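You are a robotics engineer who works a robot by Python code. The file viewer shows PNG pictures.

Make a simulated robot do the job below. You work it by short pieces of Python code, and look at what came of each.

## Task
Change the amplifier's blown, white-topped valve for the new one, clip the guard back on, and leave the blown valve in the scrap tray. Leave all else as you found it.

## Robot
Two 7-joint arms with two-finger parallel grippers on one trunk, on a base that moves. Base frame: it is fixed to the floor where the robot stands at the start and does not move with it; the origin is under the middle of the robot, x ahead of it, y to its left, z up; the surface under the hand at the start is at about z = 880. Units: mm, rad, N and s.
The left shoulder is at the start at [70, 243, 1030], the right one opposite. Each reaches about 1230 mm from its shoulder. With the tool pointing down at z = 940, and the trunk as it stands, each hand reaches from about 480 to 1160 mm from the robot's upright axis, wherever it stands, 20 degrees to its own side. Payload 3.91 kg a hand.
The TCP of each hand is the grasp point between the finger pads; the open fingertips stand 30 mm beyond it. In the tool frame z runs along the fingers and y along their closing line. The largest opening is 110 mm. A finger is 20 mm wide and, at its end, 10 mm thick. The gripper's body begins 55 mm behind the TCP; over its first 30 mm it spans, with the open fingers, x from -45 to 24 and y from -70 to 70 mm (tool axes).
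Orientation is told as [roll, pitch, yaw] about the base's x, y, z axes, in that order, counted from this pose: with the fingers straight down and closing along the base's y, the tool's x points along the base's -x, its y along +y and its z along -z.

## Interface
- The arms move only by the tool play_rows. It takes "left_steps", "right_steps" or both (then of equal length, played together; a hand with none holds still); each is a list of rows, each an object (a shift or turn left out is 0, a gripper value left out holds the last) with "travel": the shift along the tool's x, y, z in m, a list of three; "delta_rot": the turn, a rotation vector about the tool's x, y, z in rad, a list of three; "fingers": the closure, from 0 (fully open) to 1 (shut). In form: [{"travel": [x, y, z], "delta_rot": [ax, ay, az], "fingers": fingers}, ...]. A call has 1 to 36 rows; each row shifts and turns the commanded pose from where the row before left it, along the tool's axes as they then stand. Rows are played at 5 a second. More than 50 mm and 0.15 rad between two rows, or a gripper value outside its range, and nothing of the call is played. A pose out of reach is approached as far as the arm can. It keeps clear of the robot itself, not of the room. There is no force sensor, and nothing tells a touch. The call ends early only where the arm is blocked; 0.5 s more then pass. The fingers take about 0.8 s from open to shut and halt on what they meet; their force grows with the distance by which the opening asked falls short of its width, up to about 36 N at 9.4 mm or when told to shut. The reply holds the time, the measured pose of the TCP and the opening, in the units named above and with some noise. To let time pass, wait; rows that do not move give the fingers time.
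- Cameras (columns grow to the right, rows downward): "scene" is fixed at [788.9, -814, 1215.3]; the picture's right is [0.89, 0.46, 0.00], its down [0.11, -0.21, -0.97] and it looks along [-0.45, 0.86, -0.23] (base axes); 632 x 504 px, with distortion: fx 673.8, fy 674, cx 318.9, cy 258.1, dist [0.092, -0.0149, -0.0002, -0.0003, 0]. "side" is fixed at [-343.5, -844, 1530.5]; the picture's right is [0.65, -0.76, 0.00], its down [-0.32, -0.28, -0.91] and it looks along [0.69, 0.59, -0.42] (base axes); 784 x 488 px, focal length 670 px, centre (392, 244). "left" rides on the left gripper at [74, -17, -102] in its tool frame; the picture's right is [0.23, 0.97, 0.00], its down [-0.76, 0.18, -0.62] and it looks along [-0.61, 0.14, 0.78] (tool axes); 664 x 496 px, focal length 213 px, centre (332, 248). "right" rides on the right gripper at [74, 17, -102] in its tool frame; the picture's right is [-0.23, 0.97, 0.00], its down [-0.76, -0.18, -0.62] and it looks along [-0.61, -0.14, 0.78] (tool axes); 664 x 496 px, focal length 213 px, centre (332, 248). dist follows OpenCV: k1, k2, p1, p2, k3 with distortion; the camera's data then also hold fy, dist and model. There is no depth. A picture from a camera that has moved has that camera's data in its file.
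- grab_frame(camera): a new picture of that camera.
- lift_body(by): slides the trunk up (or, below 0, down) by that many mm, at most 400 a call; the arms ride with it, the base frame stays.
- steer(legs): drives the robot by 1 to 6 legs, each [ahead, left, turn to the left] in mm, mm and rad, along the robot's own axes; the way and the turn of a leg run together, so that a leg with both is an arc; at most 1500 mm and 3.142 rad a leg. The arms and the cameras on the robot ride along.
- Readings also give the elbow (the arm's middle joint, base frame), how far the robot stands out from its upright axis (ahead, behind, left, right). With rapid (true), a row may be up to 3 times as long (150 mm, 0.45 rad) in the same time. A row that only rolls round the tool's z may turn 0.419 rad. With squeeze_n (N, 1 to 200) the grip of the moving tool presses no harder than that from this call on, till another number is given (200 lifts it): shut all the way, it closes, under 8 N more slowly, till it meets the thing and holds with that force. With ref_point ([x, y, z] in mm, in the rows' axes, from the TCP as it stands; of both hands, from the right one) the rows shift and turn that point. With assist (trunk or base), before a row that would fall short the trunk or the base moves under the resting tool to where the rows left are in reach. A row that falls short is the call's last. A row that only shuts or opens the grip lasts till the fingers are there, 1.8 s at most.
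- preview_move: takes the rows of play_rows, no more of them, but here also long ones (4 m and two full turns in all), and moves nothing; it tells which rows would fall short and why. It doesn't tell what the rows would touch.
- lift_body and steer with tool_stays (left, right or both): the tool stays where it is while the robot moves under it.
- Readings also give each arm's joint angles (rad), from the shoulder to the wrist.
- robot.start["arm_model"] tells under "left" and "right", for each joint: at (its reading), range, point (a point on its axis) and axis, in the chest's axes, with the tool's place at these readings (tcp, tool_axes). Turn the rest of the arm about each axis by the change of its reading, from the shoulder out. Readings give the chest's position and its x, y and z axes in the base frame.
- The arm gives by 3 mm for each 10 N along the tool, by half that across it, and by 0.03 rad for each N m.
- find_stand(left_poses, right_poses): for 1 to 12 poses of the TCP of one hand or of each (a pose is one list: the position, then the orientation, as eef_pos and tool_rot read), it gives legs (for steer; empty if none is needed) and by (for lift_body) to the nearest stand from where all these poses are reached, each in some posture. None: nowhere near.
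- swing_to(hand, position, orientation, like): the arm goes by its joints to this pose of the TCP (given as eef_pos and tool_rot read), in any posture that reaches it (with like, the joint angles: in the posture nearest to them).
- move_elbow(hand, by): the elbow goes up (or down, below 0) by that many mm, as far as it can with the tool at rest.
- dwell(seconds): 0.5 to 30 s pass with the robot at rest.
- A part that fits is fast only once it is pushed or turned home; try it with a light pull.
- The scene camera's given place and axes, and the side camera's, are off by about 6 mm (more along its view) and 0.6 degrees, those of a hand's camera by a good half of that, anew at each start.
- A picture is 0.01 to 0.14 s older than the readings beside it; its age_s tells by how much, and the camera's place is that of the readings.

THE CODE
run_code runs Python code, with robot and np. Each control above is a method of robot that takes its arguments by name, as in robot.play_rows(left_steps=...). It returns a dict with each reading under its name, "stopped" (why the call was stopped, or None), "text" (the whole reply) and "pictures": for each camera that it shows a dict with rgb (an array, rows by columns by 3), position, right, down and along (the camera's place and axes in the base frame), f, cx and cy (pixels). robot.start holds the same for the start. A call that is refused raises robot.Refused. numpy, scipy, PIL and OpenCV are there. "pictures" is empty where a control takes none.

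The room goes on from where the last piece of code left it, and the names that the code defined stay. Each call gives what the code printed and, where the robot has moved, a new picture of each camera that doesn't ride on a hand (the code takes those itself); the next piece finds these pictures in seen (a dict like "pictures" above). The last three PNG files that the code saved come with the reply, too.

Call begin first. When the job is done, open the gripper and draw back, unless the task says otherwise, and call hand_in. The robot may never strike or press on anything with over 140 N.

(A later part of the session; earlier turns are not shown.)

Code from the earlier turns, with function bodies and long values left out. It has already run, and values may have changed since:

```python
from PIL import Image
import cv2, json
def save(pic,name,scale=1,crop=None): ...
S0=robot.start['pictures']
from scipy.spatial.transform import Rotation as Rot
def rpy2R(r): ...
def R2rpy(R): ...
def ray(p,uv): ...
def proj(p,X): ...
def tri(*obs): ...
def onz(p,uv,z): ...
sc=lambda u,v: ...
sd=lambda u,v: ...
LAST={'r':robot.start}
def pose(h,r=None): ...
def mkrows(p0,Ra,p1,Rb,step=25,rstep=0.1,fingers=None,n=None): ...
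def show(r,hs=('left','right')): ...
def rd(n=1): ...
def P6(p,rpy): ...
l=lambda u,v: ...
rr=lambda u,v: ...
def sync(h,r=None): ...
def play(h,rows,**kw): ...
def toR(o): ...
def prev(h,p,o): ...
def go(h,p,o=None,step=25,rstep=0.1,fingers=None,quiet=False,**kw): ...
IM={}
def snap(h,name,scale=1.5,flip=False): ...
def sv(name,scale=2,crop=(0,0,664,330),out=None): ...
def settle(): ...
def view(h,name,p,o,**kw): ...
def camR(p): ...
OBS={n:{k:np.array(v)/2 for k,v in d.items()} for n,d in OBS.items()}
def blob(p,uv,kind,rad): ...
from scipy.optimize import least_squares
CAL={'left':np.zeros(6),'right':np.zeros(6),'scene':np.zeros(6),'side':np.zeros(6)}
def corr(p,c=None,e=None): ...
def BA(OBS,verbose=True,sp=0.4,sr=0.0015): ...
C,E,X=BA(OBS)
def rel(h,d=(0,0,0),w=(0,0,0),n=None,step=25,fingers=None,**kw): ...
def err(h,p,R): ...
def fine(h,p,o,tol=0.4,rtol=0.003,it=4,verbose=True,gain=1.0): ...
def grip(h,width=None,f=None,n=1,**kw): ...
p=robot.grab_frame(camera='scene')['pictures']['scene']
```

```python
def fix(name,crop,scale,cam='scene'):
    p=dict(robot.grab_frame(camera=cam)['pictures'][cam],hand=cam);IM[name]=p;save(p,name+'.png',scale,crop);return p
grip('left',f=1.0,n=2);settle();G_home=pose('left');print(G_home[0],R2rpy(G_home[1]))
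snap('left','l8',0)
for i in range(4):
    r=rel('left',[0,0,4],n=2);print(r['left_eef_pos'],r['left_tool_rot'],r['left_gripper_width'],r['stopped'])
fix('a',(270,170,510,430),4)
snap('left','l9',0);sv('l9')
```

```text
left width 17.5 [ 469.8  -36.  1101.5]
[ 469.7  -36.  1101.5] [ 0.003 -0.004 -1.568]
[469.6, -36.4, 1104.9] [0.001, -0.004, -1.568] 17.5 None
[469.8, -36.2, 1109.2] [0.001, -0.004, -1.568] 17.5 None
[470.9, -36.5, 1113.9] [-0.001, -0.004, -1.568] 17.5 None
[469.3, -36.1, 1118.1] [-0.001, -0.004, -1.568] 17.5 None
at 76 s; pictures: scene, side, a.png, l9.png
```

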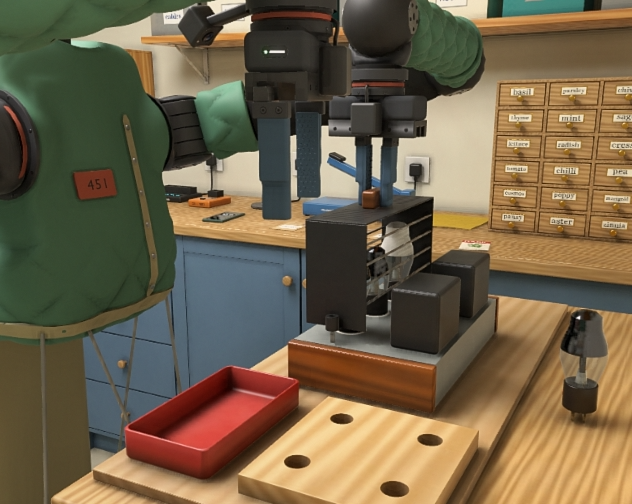

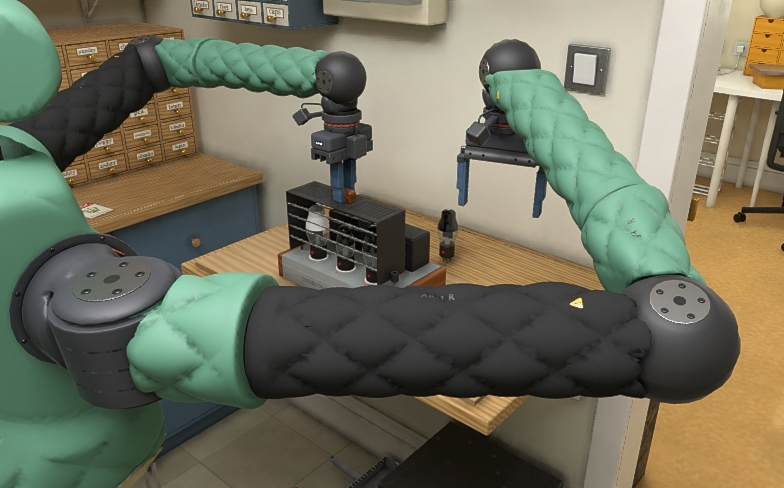

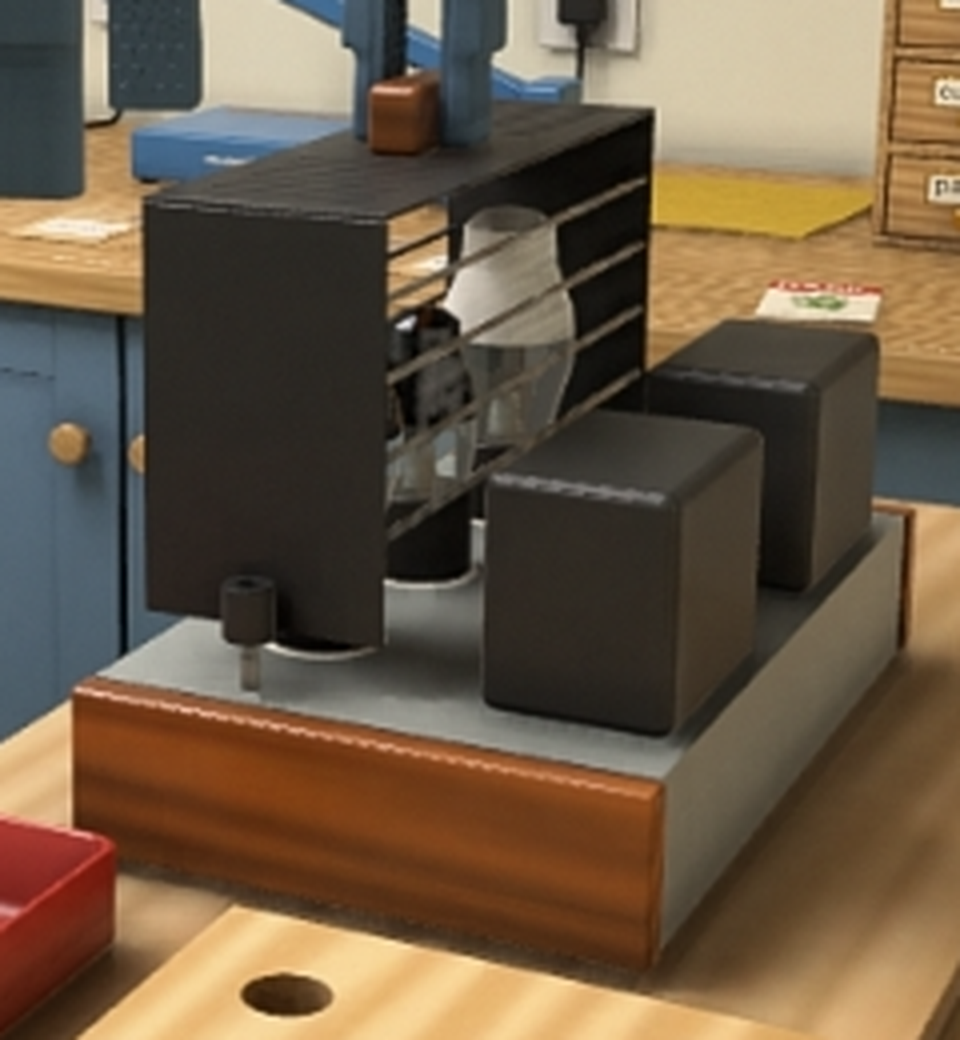

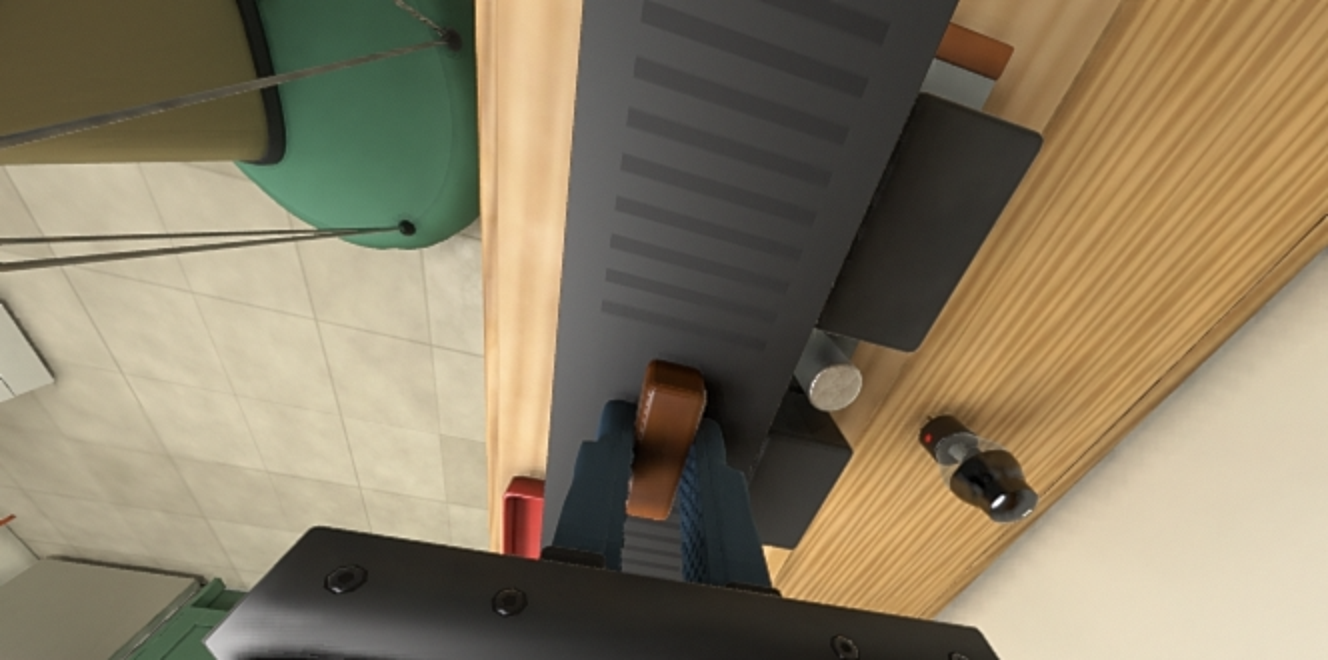

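```python
r=rel('left',[0,0,40],step=8);print(r['left_eef_pos'],r['left_tool_rot'])
r=go('left',[470,-35.5,1245],[0,0,-np.pi/2],step=12)
def onx(p,uv,x):
    o,d=ray(p,uv);return (o+d*(x-o[0])/d[0]).round(1)
SD=corr(IM['sd0']);SC=corr(IM['sc0'])
for uv in [(445,22),(425,25),(325,14),(335,22),(300,28),(610,45),(567,92),(357,194),(262,171)]: print(uv,onx(SD,uv,895),onx(SD,uv,800))
for n,uvs in {'l3':[(1141,455),(1122,460)],'l2':[(1328,150),(960,545)]}.items():
    for uv in uvs: print(n,onz(corr(IM[n]),np.array(uv)/2,880))
print('table FL',tri((corr(IM['l1']),(1133/2,1)),(corr(IM['l4']),(1083/2,245/2))))
print('board FL',tri((corr(IM['l1']),(1072/2,44/2)),(corr(IM['l4']),(1046/2,257/2))))
print('table FR',tri((corr(IM['l1']),(35/2,245/2)),(corr(IM['r1']),(137/2,194/2)),(corr(IM['r2']),(107/2,261/2)),(SD,(488.5,424.5))))
print('table BL',tri((corr(dict(S0['left'],hand='left')),(461/1.5,378/1.5)),(SD,(357,194))))
snap('left','l10',0);sv('l10')
```

```text
[469.6, -35.9, 1157.8] [-0.001, -0.004, -1.568]
left at [ 470.8  -36.9 1246.8] [ 4.000e-03  1.000e-03 -1.568e+00] err [ 0.8 -1.4  1.8] [ 0.001 -0.004  0.003] w 17.5 q [ 1.96  0.47 -1.45  1.89  1.99 -1.73 -0.08] elb [383.1, 448.3, 1345.3]
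(445, 22) [ 895.    59.5 1351.8] [ 800.   -10.3 1365.5]
(425, 25) [ 895.   114.6 1341.2] [ 800.    40.6 1355.8]
(325, 14) [ 895.   434.3 1343. ] [ 800.   335.8 1357.5]
(335, 22) [ 895.   399.6 1326.3] [ 800.   303.8 1342.1]
(300, 28) [ 895.   530.8 1301.5] [ 800.   424.9 1319.1]
(610, 45) [ 895.  -321.2 1339.4] [ 800.  -361.7 1354.1]
(567, 92) [ 895.  -245.3 1241.7] [ 800.  -291.7 1263.9]
(357, 194) [895.  338.8 882.7] [800.  247.6 932.5]
(262, 171) [895.  743.4 859.6] [800.  621.2 911.2]
l3 [ 911.4 -404.2  880. ]
l3 [ 892.9 -401.8  880. ]
l2 [912.3 165.9 880. ]
l2 [ 909.7 -242.8  880. ]
table FL (array([343.5, 328.6, 892.2]), [2.0, 2.0])
board FL (array([356.7, 305.4, 890.8]), [0.4, 0.4])
table FR (array([ 340.4, -448.2,  874. ]), [0.8, 0.6, 0.5, 0.5])
table BL (array([897.8, 341.2, 881.6]), [0.3, 0.3])
at 79 s; pictures: scene, side, l10.png
```

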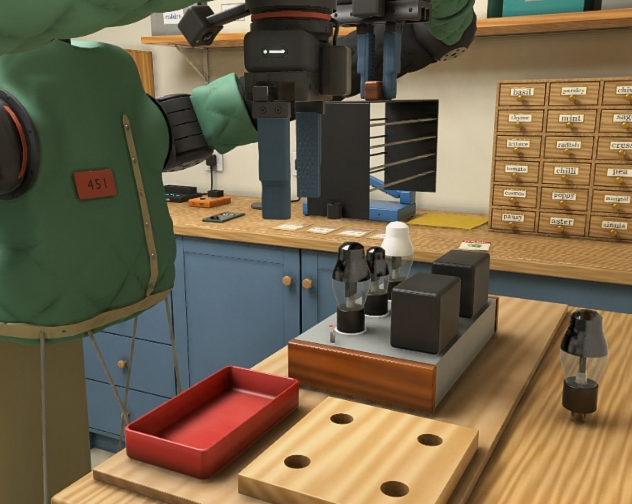

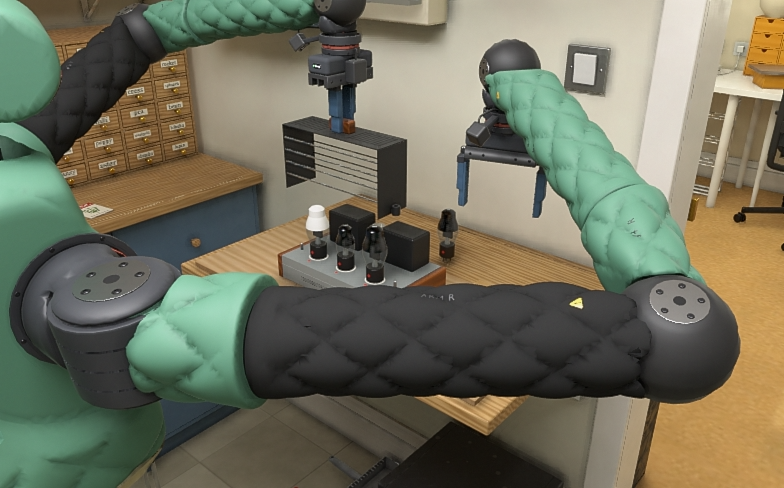

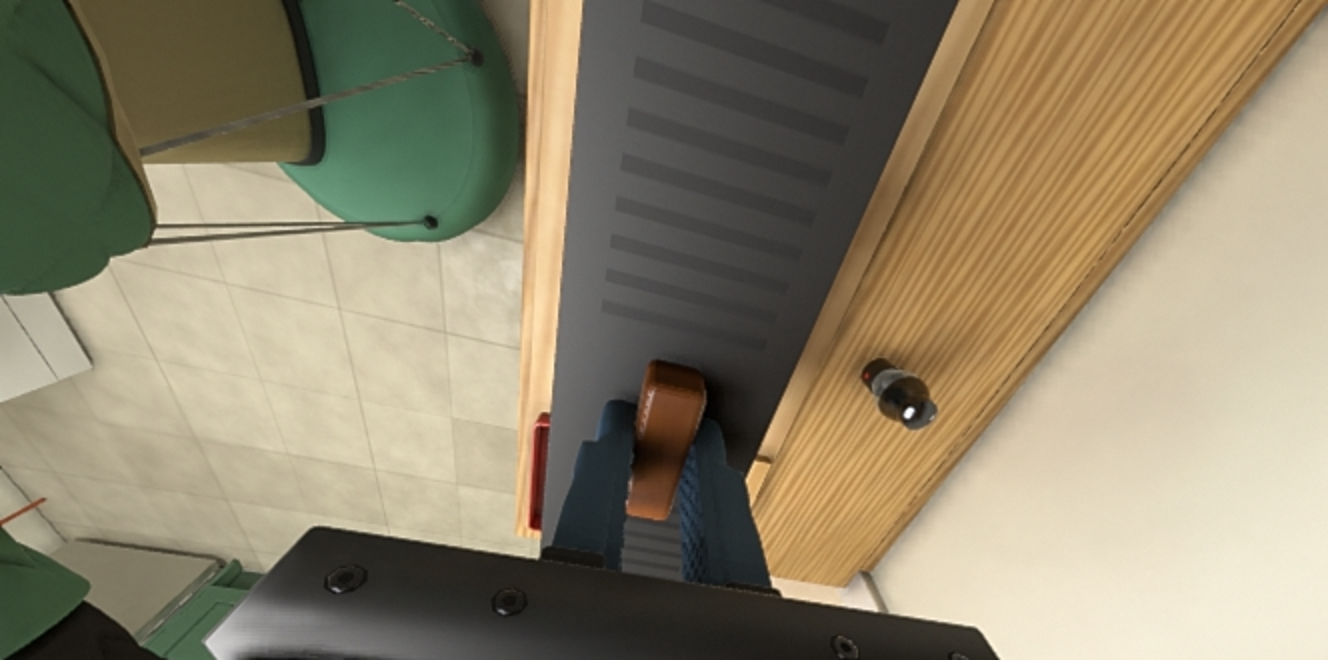

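```python
Y90=[0,0,-np.pi/2]
go('left',[520,270,1245],Y90,step=20)
go('left',[540,270,1075],Y90,step=20)
go('left',[735,250,1070],Y90,step=20)
go('left',[735,195,1050],Y90,step=12)
fix('a',(400,100,632,400),3)
snap('left','l11',0);sv('l11')
```

```text
left at [ 520.6  270.9 1242.8] [ 3.000e-03 -1.000e-03 -1.576e+00] err [ 0.6  0.9 -2.2] [-0.001 -0.003 -0.005] w 17.5 q [ 1.98  0.96 -1.5   1.93  1.93 -1.85 -0.54] elb [236.5, 664.8, 1286.5]
left at [ 540.2  270.2 1076.9] [-1.00e-03  5.00e-03 -1.57e+00] err [0.2 0.2 1.9] [0.005 0.001 0.001] w 17.5 q [ 1.79  1.   -1.6   2.01  1.74 -1.66 -0.54] elb [240.2, 677.3, 1221.8]
left at [ 733.2  251.  1070.4] [-1.000e-03 -0.000e+00 -1.571e+00] err [-1.8  1.   0.4] [ 0.     0.001 -0.   ] w 17.5 q [ 1.76  0.73 -1.63  1.51  1.7  -1.64 -0.79] elb [342.9, 575.9, 1224.0]
left at [ 735.5  194.2 1049.1] [-1.000e-03 -2.000e-03 -1.571e+00] err [ 0.5 -0.8 -0.9] [-0.002  0.001 -0.   ] w 17.5 q [ 1.73  0.66 -1.63  1.51  1.69 -1.61 -0.72] elb [366.7, 543.3, 1220.1]
at 90 s; pictures: scene, side, a.png, l11.png
```

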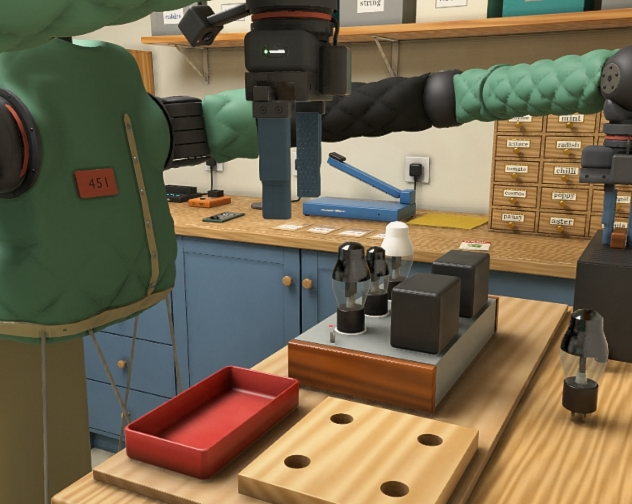

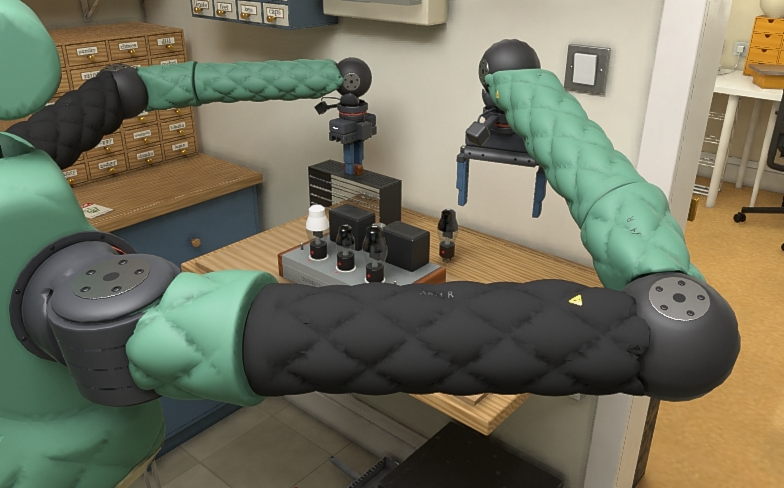

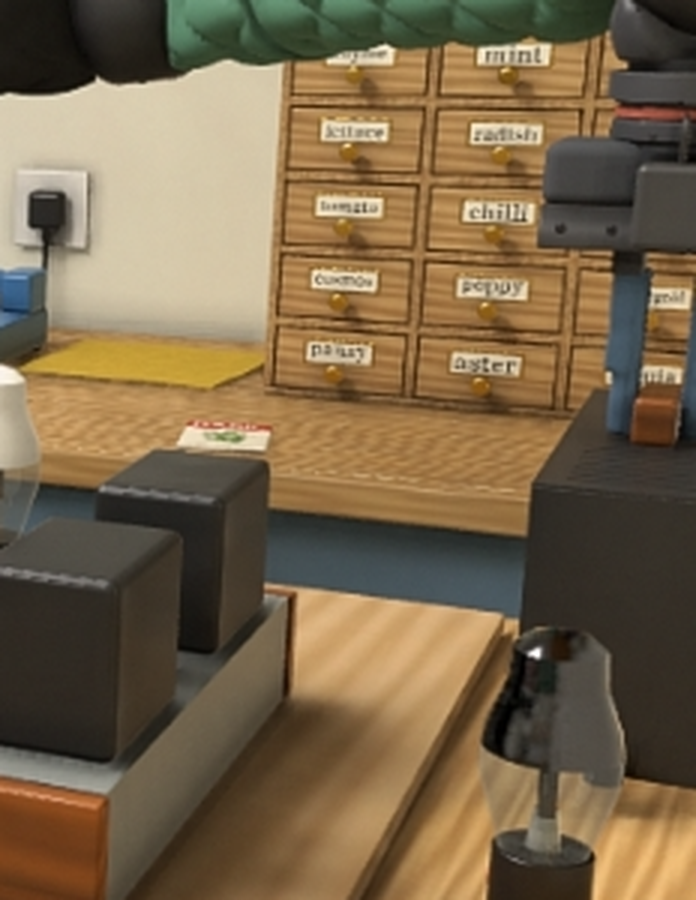

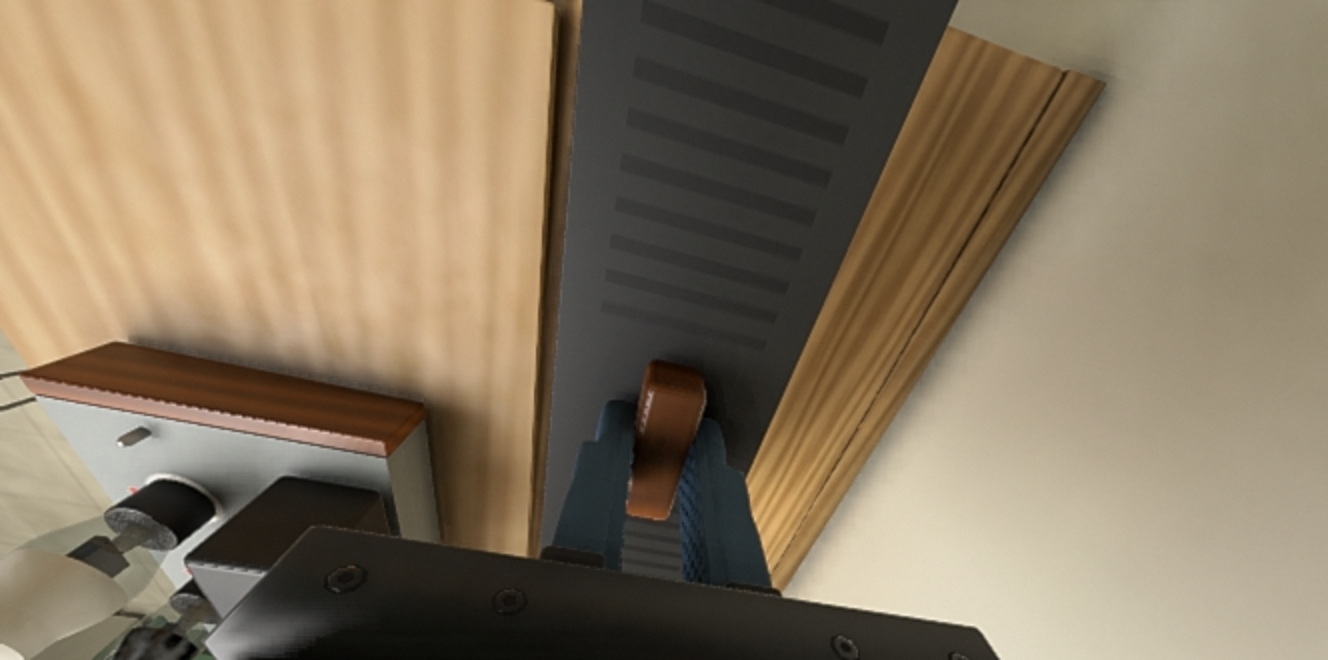

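```python
def creep(h,d,n,lag=1.6,verbose=True):
    d=np.array(d,float);u=d/np.linalg.norm(d);p0=pose(h)[0]
    for i in range(n):
        r=rel(h,d,n=1);p=pose(h)[0];short=np.linalg.norm(d)*(i+1)-(p-p0)@u
        if verbose: print(p,r[h+'_tool_rot'],r[h+'_gripper_width'],'short',round(short,1))
        if short>lag or r['stopped']: return True
    return False
rel('left',[0,0,-7],n=3);settle()
creep('left',[0,0,-2],8)
fix('a',(500,200,632,400),4)
```

```text
[ 737.5  194.8 1042. ] [-0.001, 0.0, -1.571] 17.5 short 2.1
at 92 s; pictures: scene, side, a.png
```

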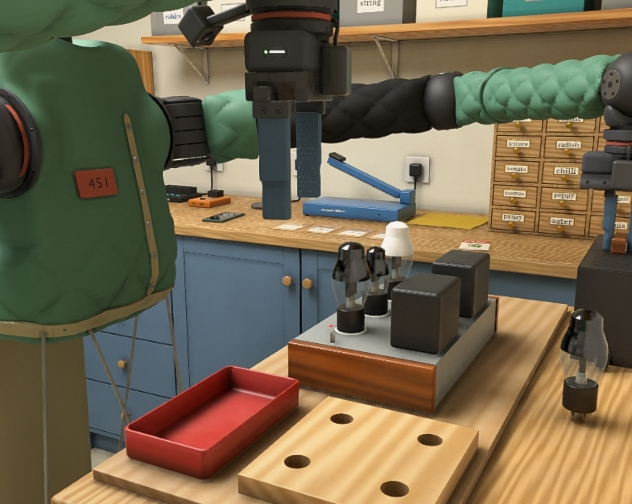

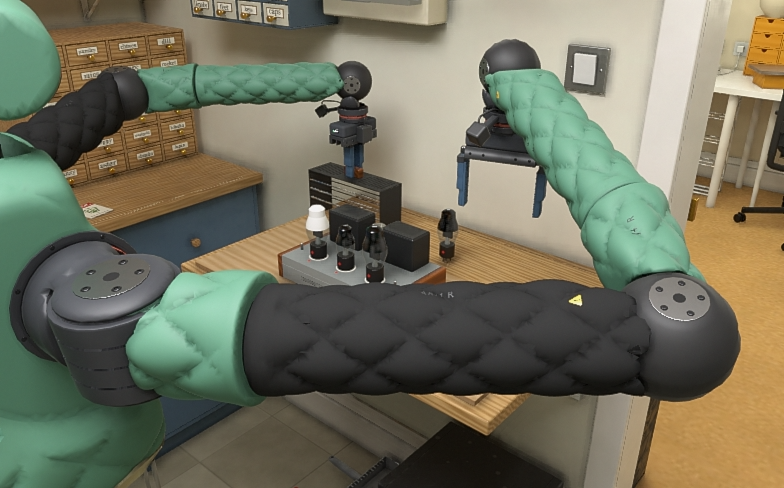

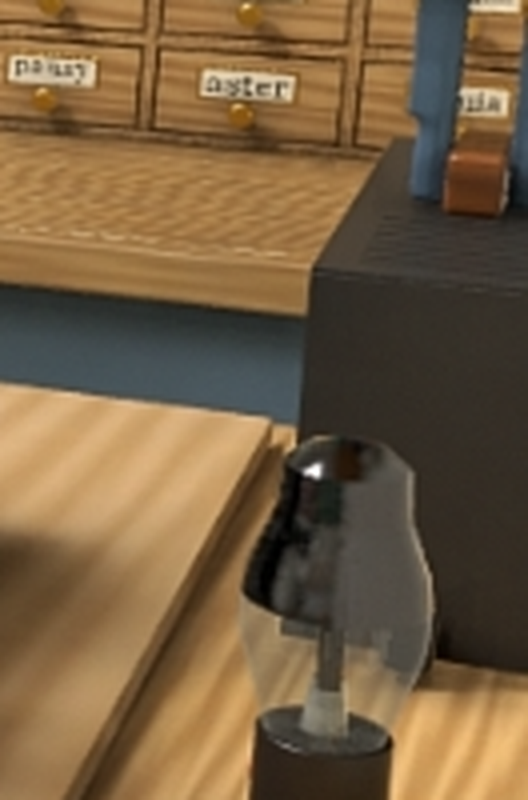

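```python
creep('left',[0,0,-2],6,lag=2.5)
settle();print(pose('left')[0])
```

```text
[ 737.1  195.5 1038.5] [-0.001, 0.0, -1.571] 17.5 short -1.5
[ 736.9  194.6 1037.2] [-0.001, 0.0, -1.571] 17.5 short -0.8
[ 736.5  193.4 1035.8] [-0.001, -0.002, -1.571] 17.5 short -0.2
[ 736.4  193.1 1035.5] [-0.003, -0.004, -1.573] 17.5 short 1.5
[ 736.2  193.  1035.5] [-0.003, -0.004, -1.573] 17.5 short 3.5
[ 736.3  193.  1035.5]
at 95 s; pictures: scene, side
```

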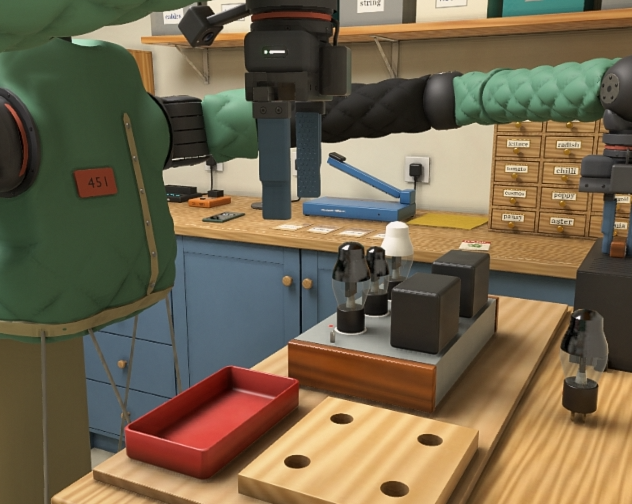

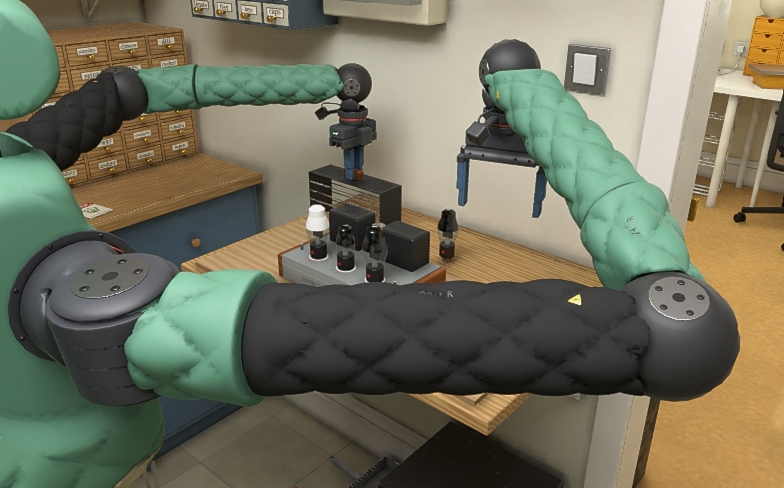

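```python
rel('left',[0,0,2.5],n=1);settle();G_park=pose('left');print(G_park[0],R2rpy(G_park[1]))
snap('left','l12',0)
grip('left',width=55,n=2);settle();print(pose('left')[0])
snap('left','l13',0)
rel('left',[0,0,40],step=12)
go('left',[600,200,1100],Y90)
go('left',[470,170,1110],[0,-0.3,-1.2],fingers=0)
view('left','l14',[440,130,1040],[0,-0.5,-1.2])
sv('l13');sv('l14')
```

```text
[ 736.2  192.9 1035.5] [-0.003 -0.004 -1.573]
left width 54.6 [ 736.5  193.7 1034.6]
[ 736.4  193.7 1034.6]
left at [ 598.6  198.4 1099.4] [ 0.003  0.    -1.571] err [-1.4 -1.6 -0.6] [-0.    -0.003 -0.   ] w 54.6 q [ 1.81  0.82 -1.61  1.86  1.76 -1.65 -0.52] elb [307.1, 613.4, 1245.8]
left at [ 472.9  171.9 1110.9] [-1.00e-03 -3.01e-01 -1.20e+00] err [2.9 1.9 0.9] [-0.001  0.001 -0.   ] w 109.9 q [ 1.79  1.   -1.52  2.2   1.8  -1.39  0.02] elb [237.3, 677.4, 1228.5]
l14 [ 439.7  130.8 1040. ] [-0.002 -0.495 -1.197] settle [-0.1  0.1  0.2] err [-0.3  0.8  0. ] [ 1.65  1.03 -1.53  2.33  1.61 -1.12  0.12] [229.7, 689.0, 1183.8]
at 104 s; pictures: scene, side, l13.png, l14.png
```

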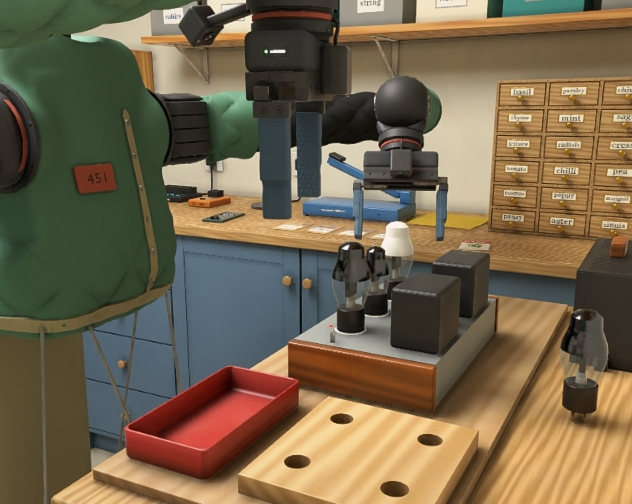

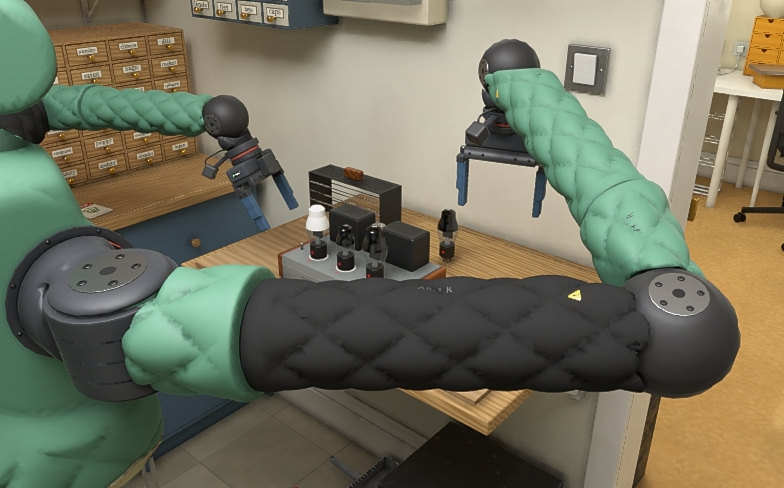

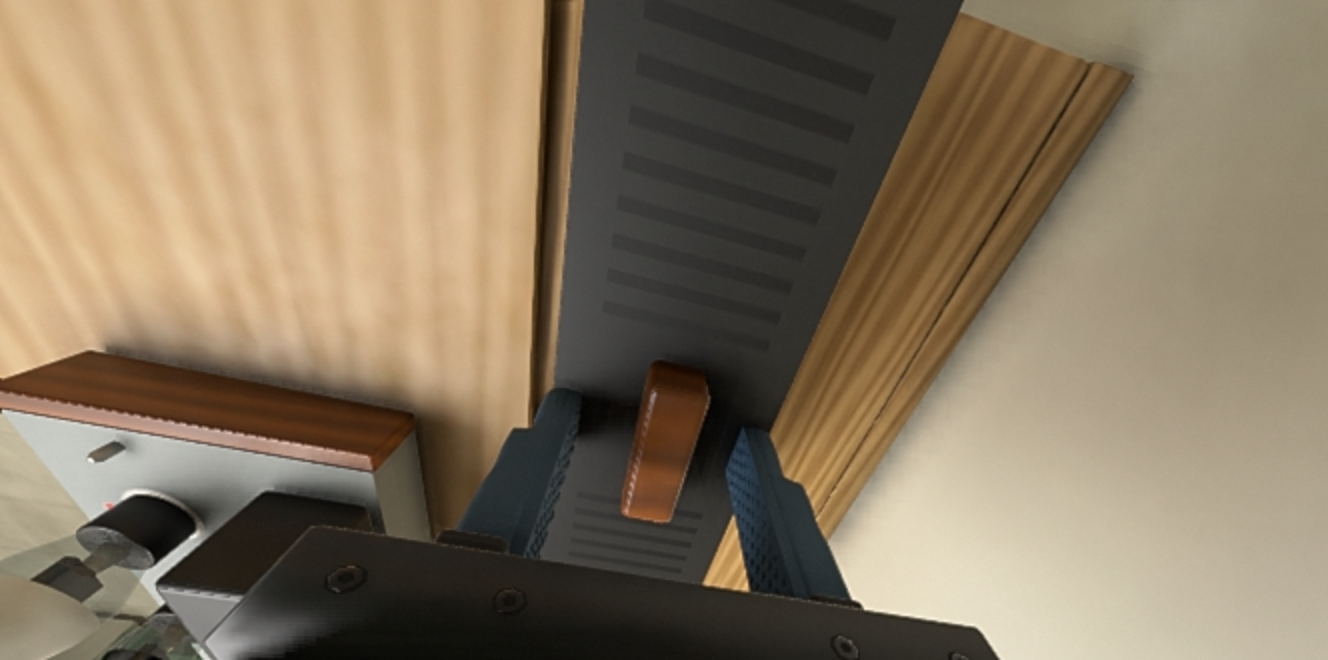

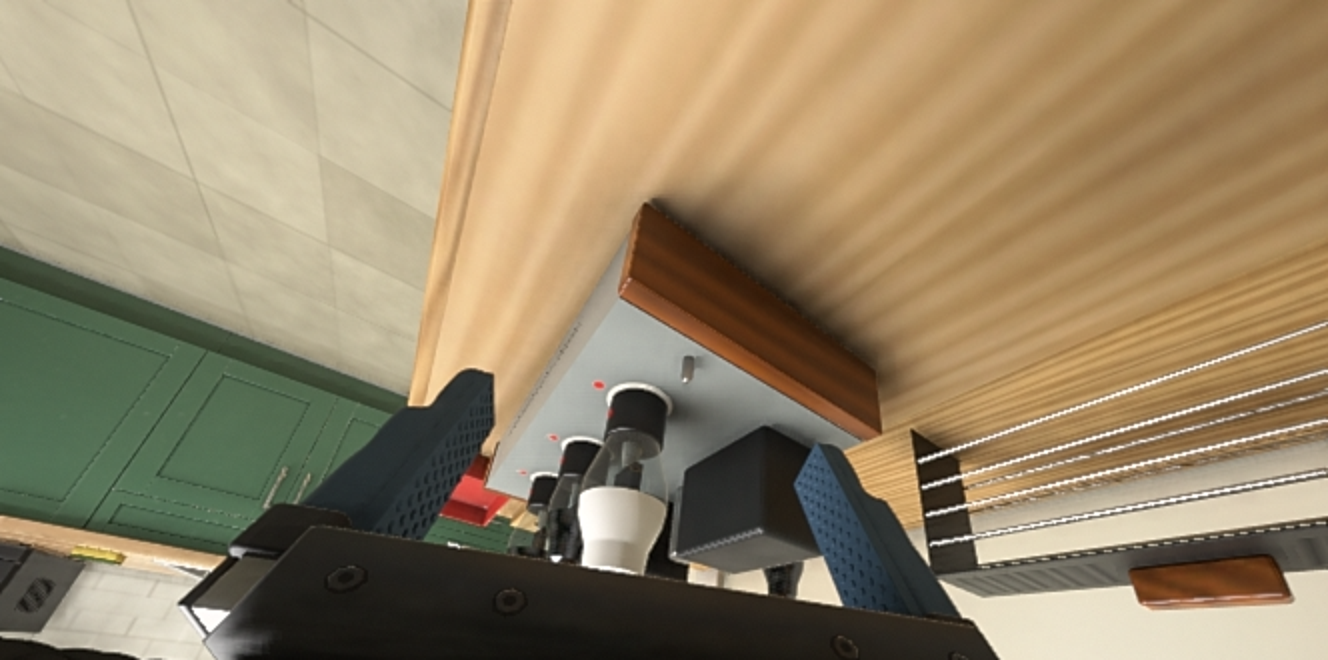

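```python
from PIL import ImageDraw
def plane_view(p,c,ex,ey,hw,hh,s=6,grid=10,gain=1.0,gamma=1.0):
    # resample picture onto the plane through c with axes ex (right), ey (up); s px per mm
    q=corr(p);c=np.array(c,float);ex=np.array(ex,float);ey=np.array(ey,float)
    W,H=int(2*hw*s),int(2*hh*s)
    a=(np.arange(W)+.5)/s-hw;b=hh-(np.arange(H)+.5)/s
    A,B=np.meshgrid(a,b);X=c+A[...,None]*ex+B[...,None]*ey
    uv=proj(q,X.reshape(-1,3)).reshape(H,W,2).astype(np.float32)-0.5
    im=cv2.remap(p['rgb'],uv[...,0],uv[...,1],cv2.INTER_CUBIC)
    if gain!=1 or gamma!=1: im=(255*np.clip((im/255.)*gain,0,1)**gamma).astype(np.uint8)
    im=Image.fromarray(im);d=ImageDraw.Draw(im)
    if grid:
        for t in np.arange(-(hw//grid)*grid,hw+1e-6,grid):
            x=(t+hw)*s;d.line([x,0,x,8],fill=(0,255,255));d.line([x,H-8,x,H],fill=(0,255,255));d.text((x+2,8),'%g'%t,fill=(0,255,255))
            for t2 in np.arange(-(hh//grid)*grid,hh+1e-6,grid):
                y=(hh-t2)*s;d.ellipse([x-1,y-1,x+1,y+1],fill=(0,255,255))
        for t in np.arange(-(hh//grid)*grid,hh+1e-6,grid):
            y=(hh-t)*s;d.line([0,y,8,y],fill=(0,255,255));d.text((9,y-5),'%g'%t,fill=(0,255,255))
    return im
def elev(p,c,hw=40,hh=70,**kw):
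    d=np.array(c,float)-corr(p)['position'];d[2]=0;d/=np.linalg.norm(d)
    return plane_view(p,c,np.cross(d,[0,0,1]),[0,0,1],hw,hh,**kw)
def top(p,c,hw=40,hh=40,**kw): return plane_view(p,c,[0,-1,0],[1,0,0],hw,hh,**kw)
def row(ims,name):
    W=sum(i.width for i in ims);H=max(i.height for i in ims);o=Image.new('RGB',(W,H));x=0
    for i in ims: o.paste(i,(x,0));x+=i.width
    o.save(name+'.png')
view('left','l15',[455,125,1000],[0,-0.8,-1.4])
fix('sc1',None,1);fix('sd1',None,1,'side')
row([elev(IM[n],[470.6,40,1000]) for n in ['l15','sc1','sd1']],'a')
row([elev(IM[n],[728,-83,940]) for n in ['sc0','sd0','l5']],'b')
sv('l15')
```

```text
l15 [455.9 124.6 999.3] [ 0.008 -0.801 -1.4  ] settle [0. 0. 0.] err [ 0.9 -0.4 -0.7] [ 1.47  1.1  -1.49  2.29  1.73 -0.81 -0.29] [200.7, 706.7, 1123.6]
at 106 s; pictures: scene, side, a.png, b.png, l15.png
```

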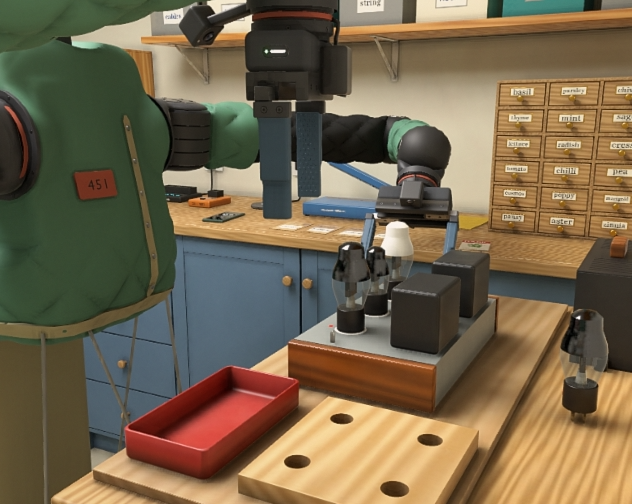

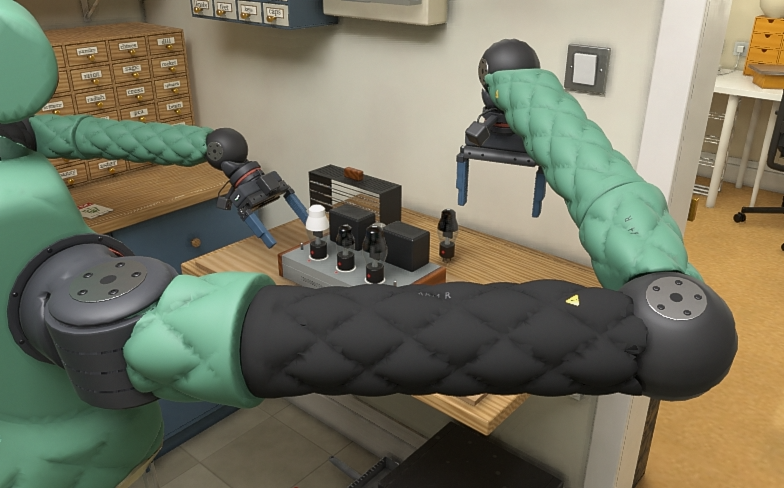

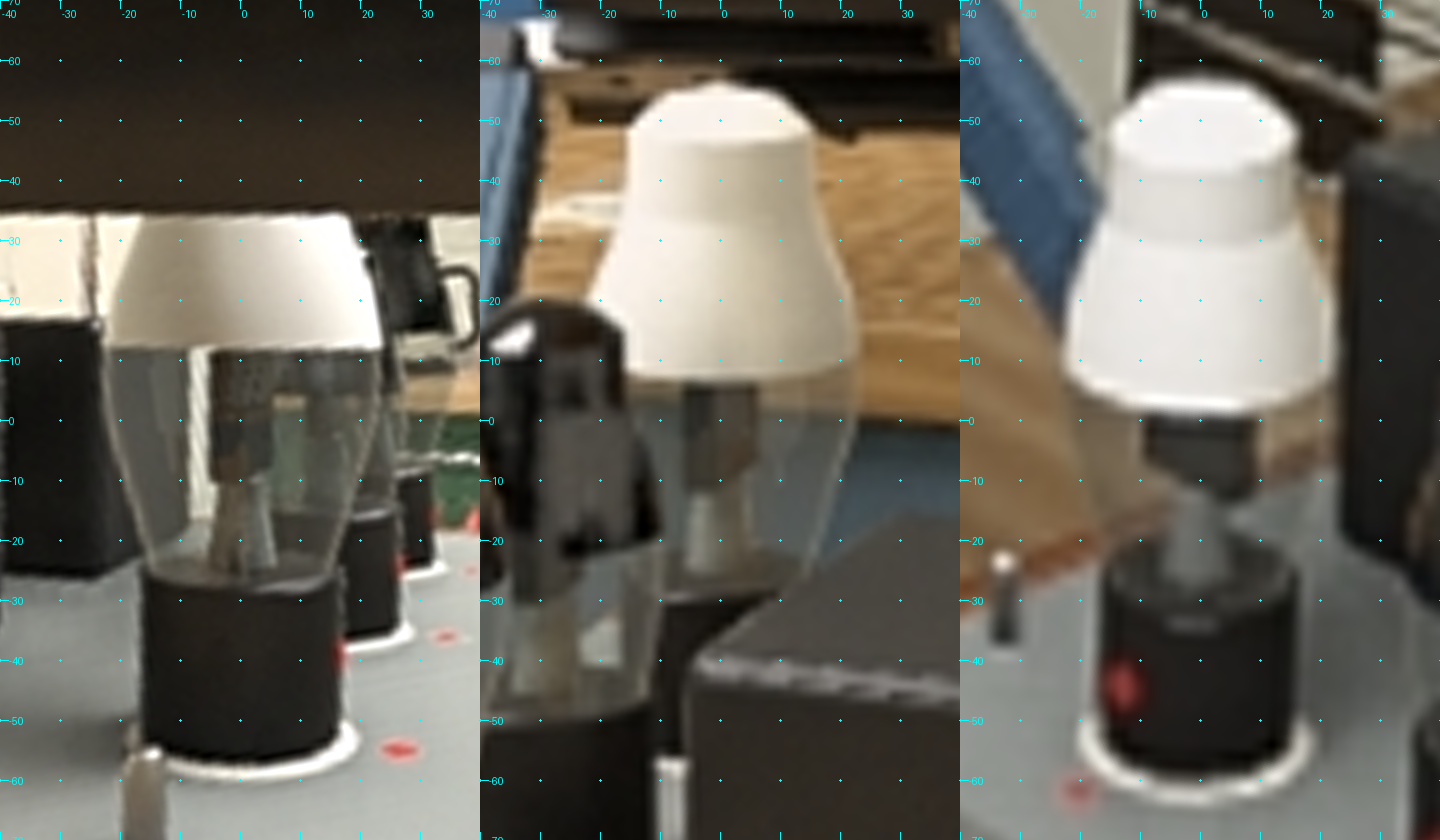

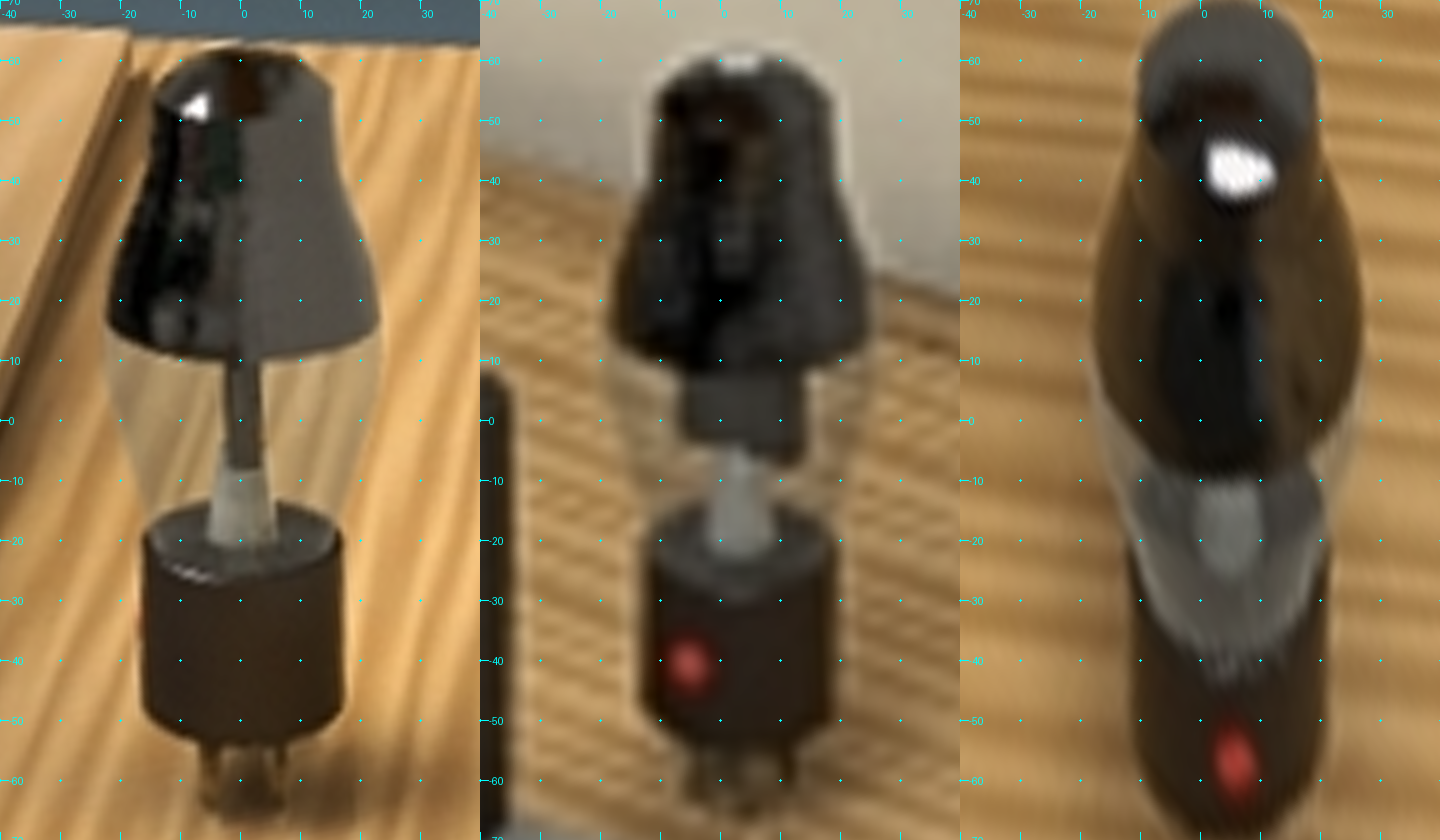

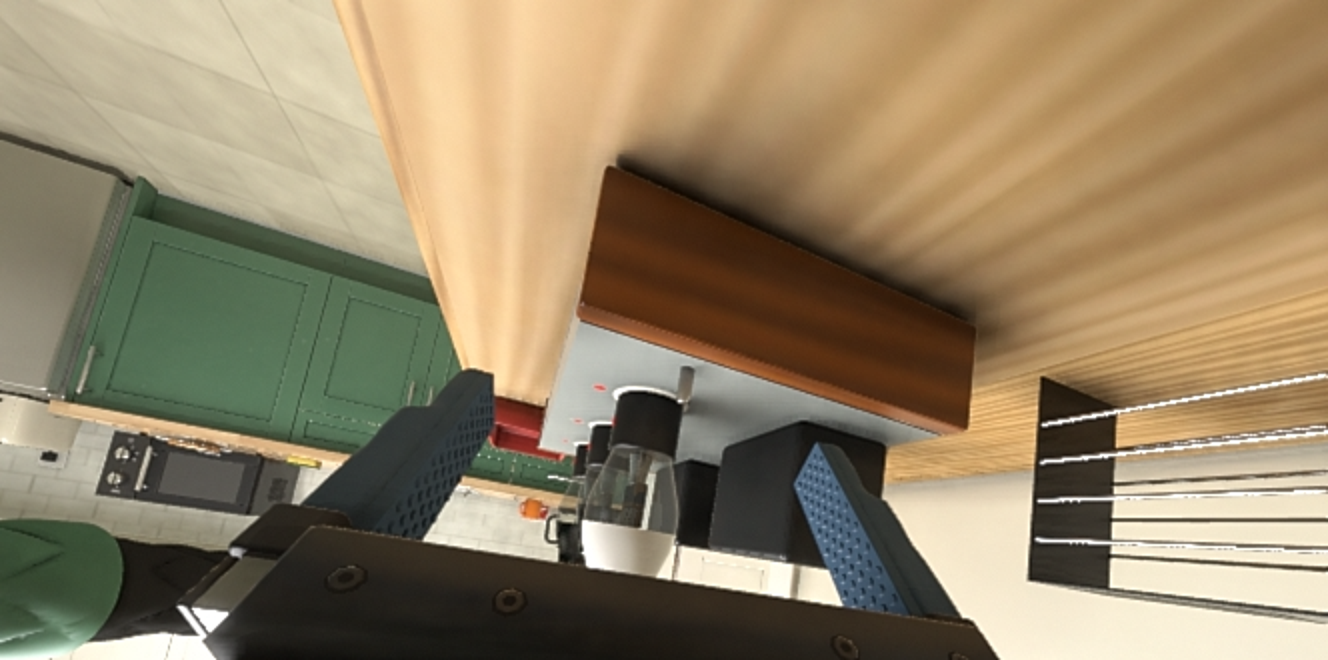

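```python
go('left',[470,260,1060],[0,-0.6,-1.4])
print(prev('right',[380,20,1100],[0,-0.7,0.1]))
print(prev('right',[454,40,976.5],[0,-0.96,0]))
print(prev('right',[454,36,976.5],[0,-0.96,0.25]))
print(prev('right',[410,-290,940],[0,0.61,-1.571]))
row([top(IM[n],[412,-305,925],hw=110,hh=70,s=3) for n in ['r4','r1']],'a')
row([top(IM[n],[412,-305,893],hw=110,hh=70,s=3) for n in ['r4','r1']],'b')
```

```text
left at [ 470.5  260.1 1060.4] [-0.004 -0.603 -1.404] err [0.5 0.1 0.4] [-0.004  0.003 -0.006] w 109.9 q [ 1.59  1.26 -1.44  2.19  1.95 -1.16 -0.51] elb [123.4, 741.8, 1159.6]
every row is in reach
every row is in reach
every row is in reach
every row is in reach
at 108 s; pictures: scene, side, a.png, b.png
```

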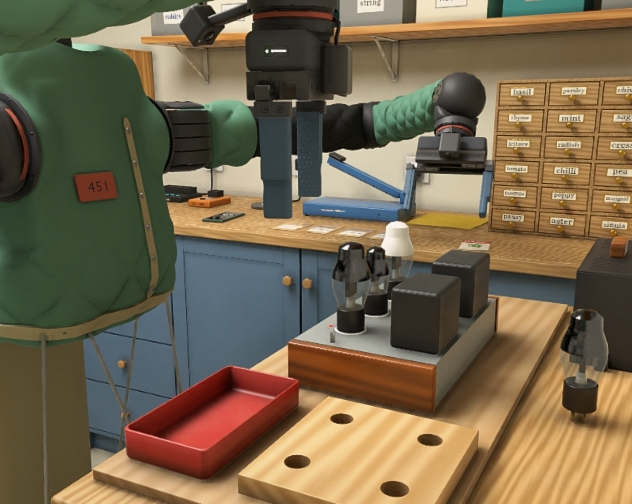

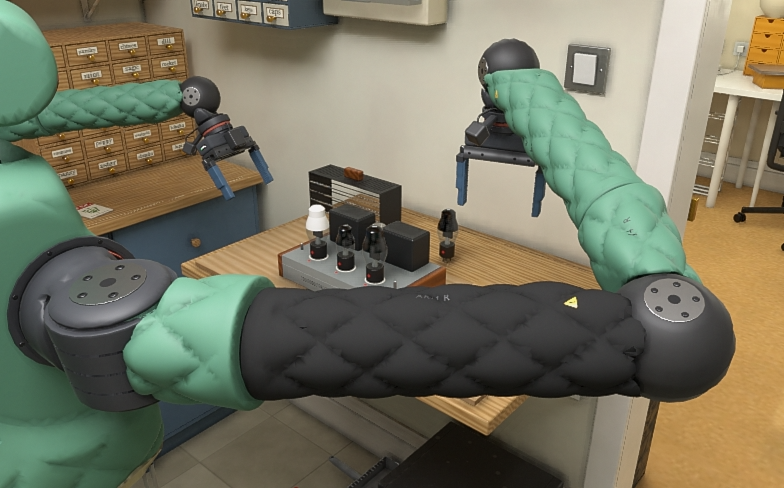

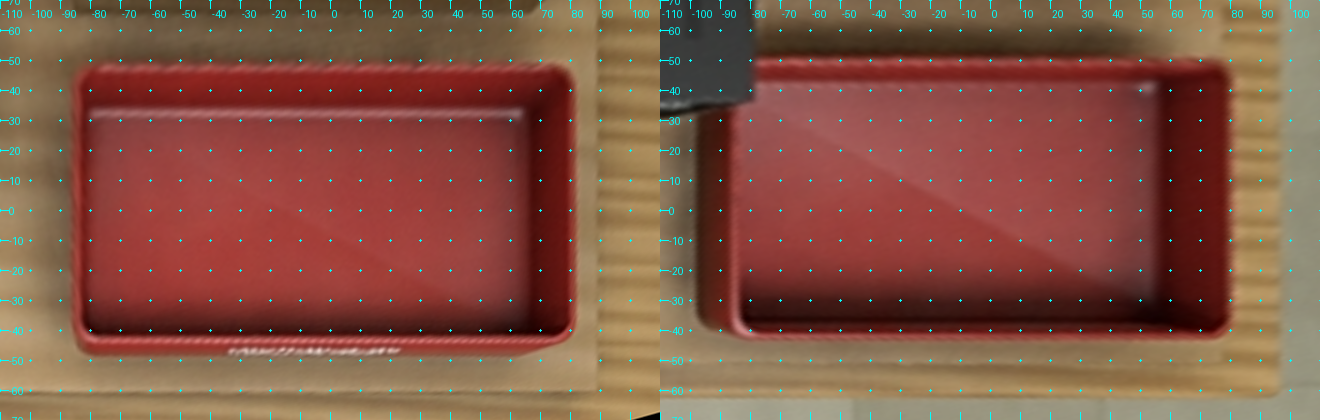

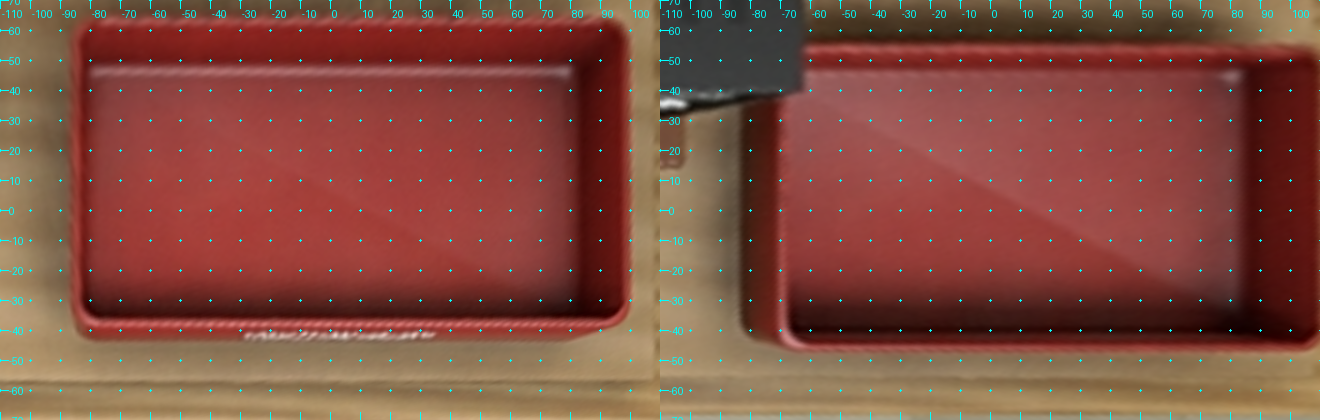

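```python
OG=[0,-0.96,0]
go('right',[420,-150,1150],[0,-0.4,0.1],fingers=1-54/110)
go('right',[390,40,1070],[0,-0.8,0])
view('right','r9',[405,40,1005],OG)
sv('r9')
snap('left','l16',0);sv('l16')
row([elev(IM['r9'],[470.4,40,1000])],'a')
```

```text
right at [ 417.1 -149.3 1148.4] [-0.001 -0.398  0.102] err [-2.9  0.7 -1.6] [-0.001  0.002  0.002] w 54.5 q [ 1.75  0.9  -1.31  2.37 -1.6   1.69 -1.78] elb [279.2, -642.1, 1219.2]
right at [ 390.7   35.8 1071.3] [-0.007 -0.798 -0.002] err [ 0.7 -4.2  1.3] [-0.005  0.002 -0.007] w 54.5 q [ 1.83  0.43 -1.62  2.44 -2.11  1.77 -1.17] elb [412.3, -434.2, 1272.3]
r9 [ 405.6   45.2 1003.8] [ 0.009 -0.96  -0.007] settle [-0.2  0.3 -0.1] err [ 0.6  5.2 -1.2] [ 1.82  0.36 -1.85  2.44 -2.4   1.76 -1.04] [427.2, -400.6, 1262.4]
at 115 s; pictures: scene, side, r9.png, l16.png, a.png
```

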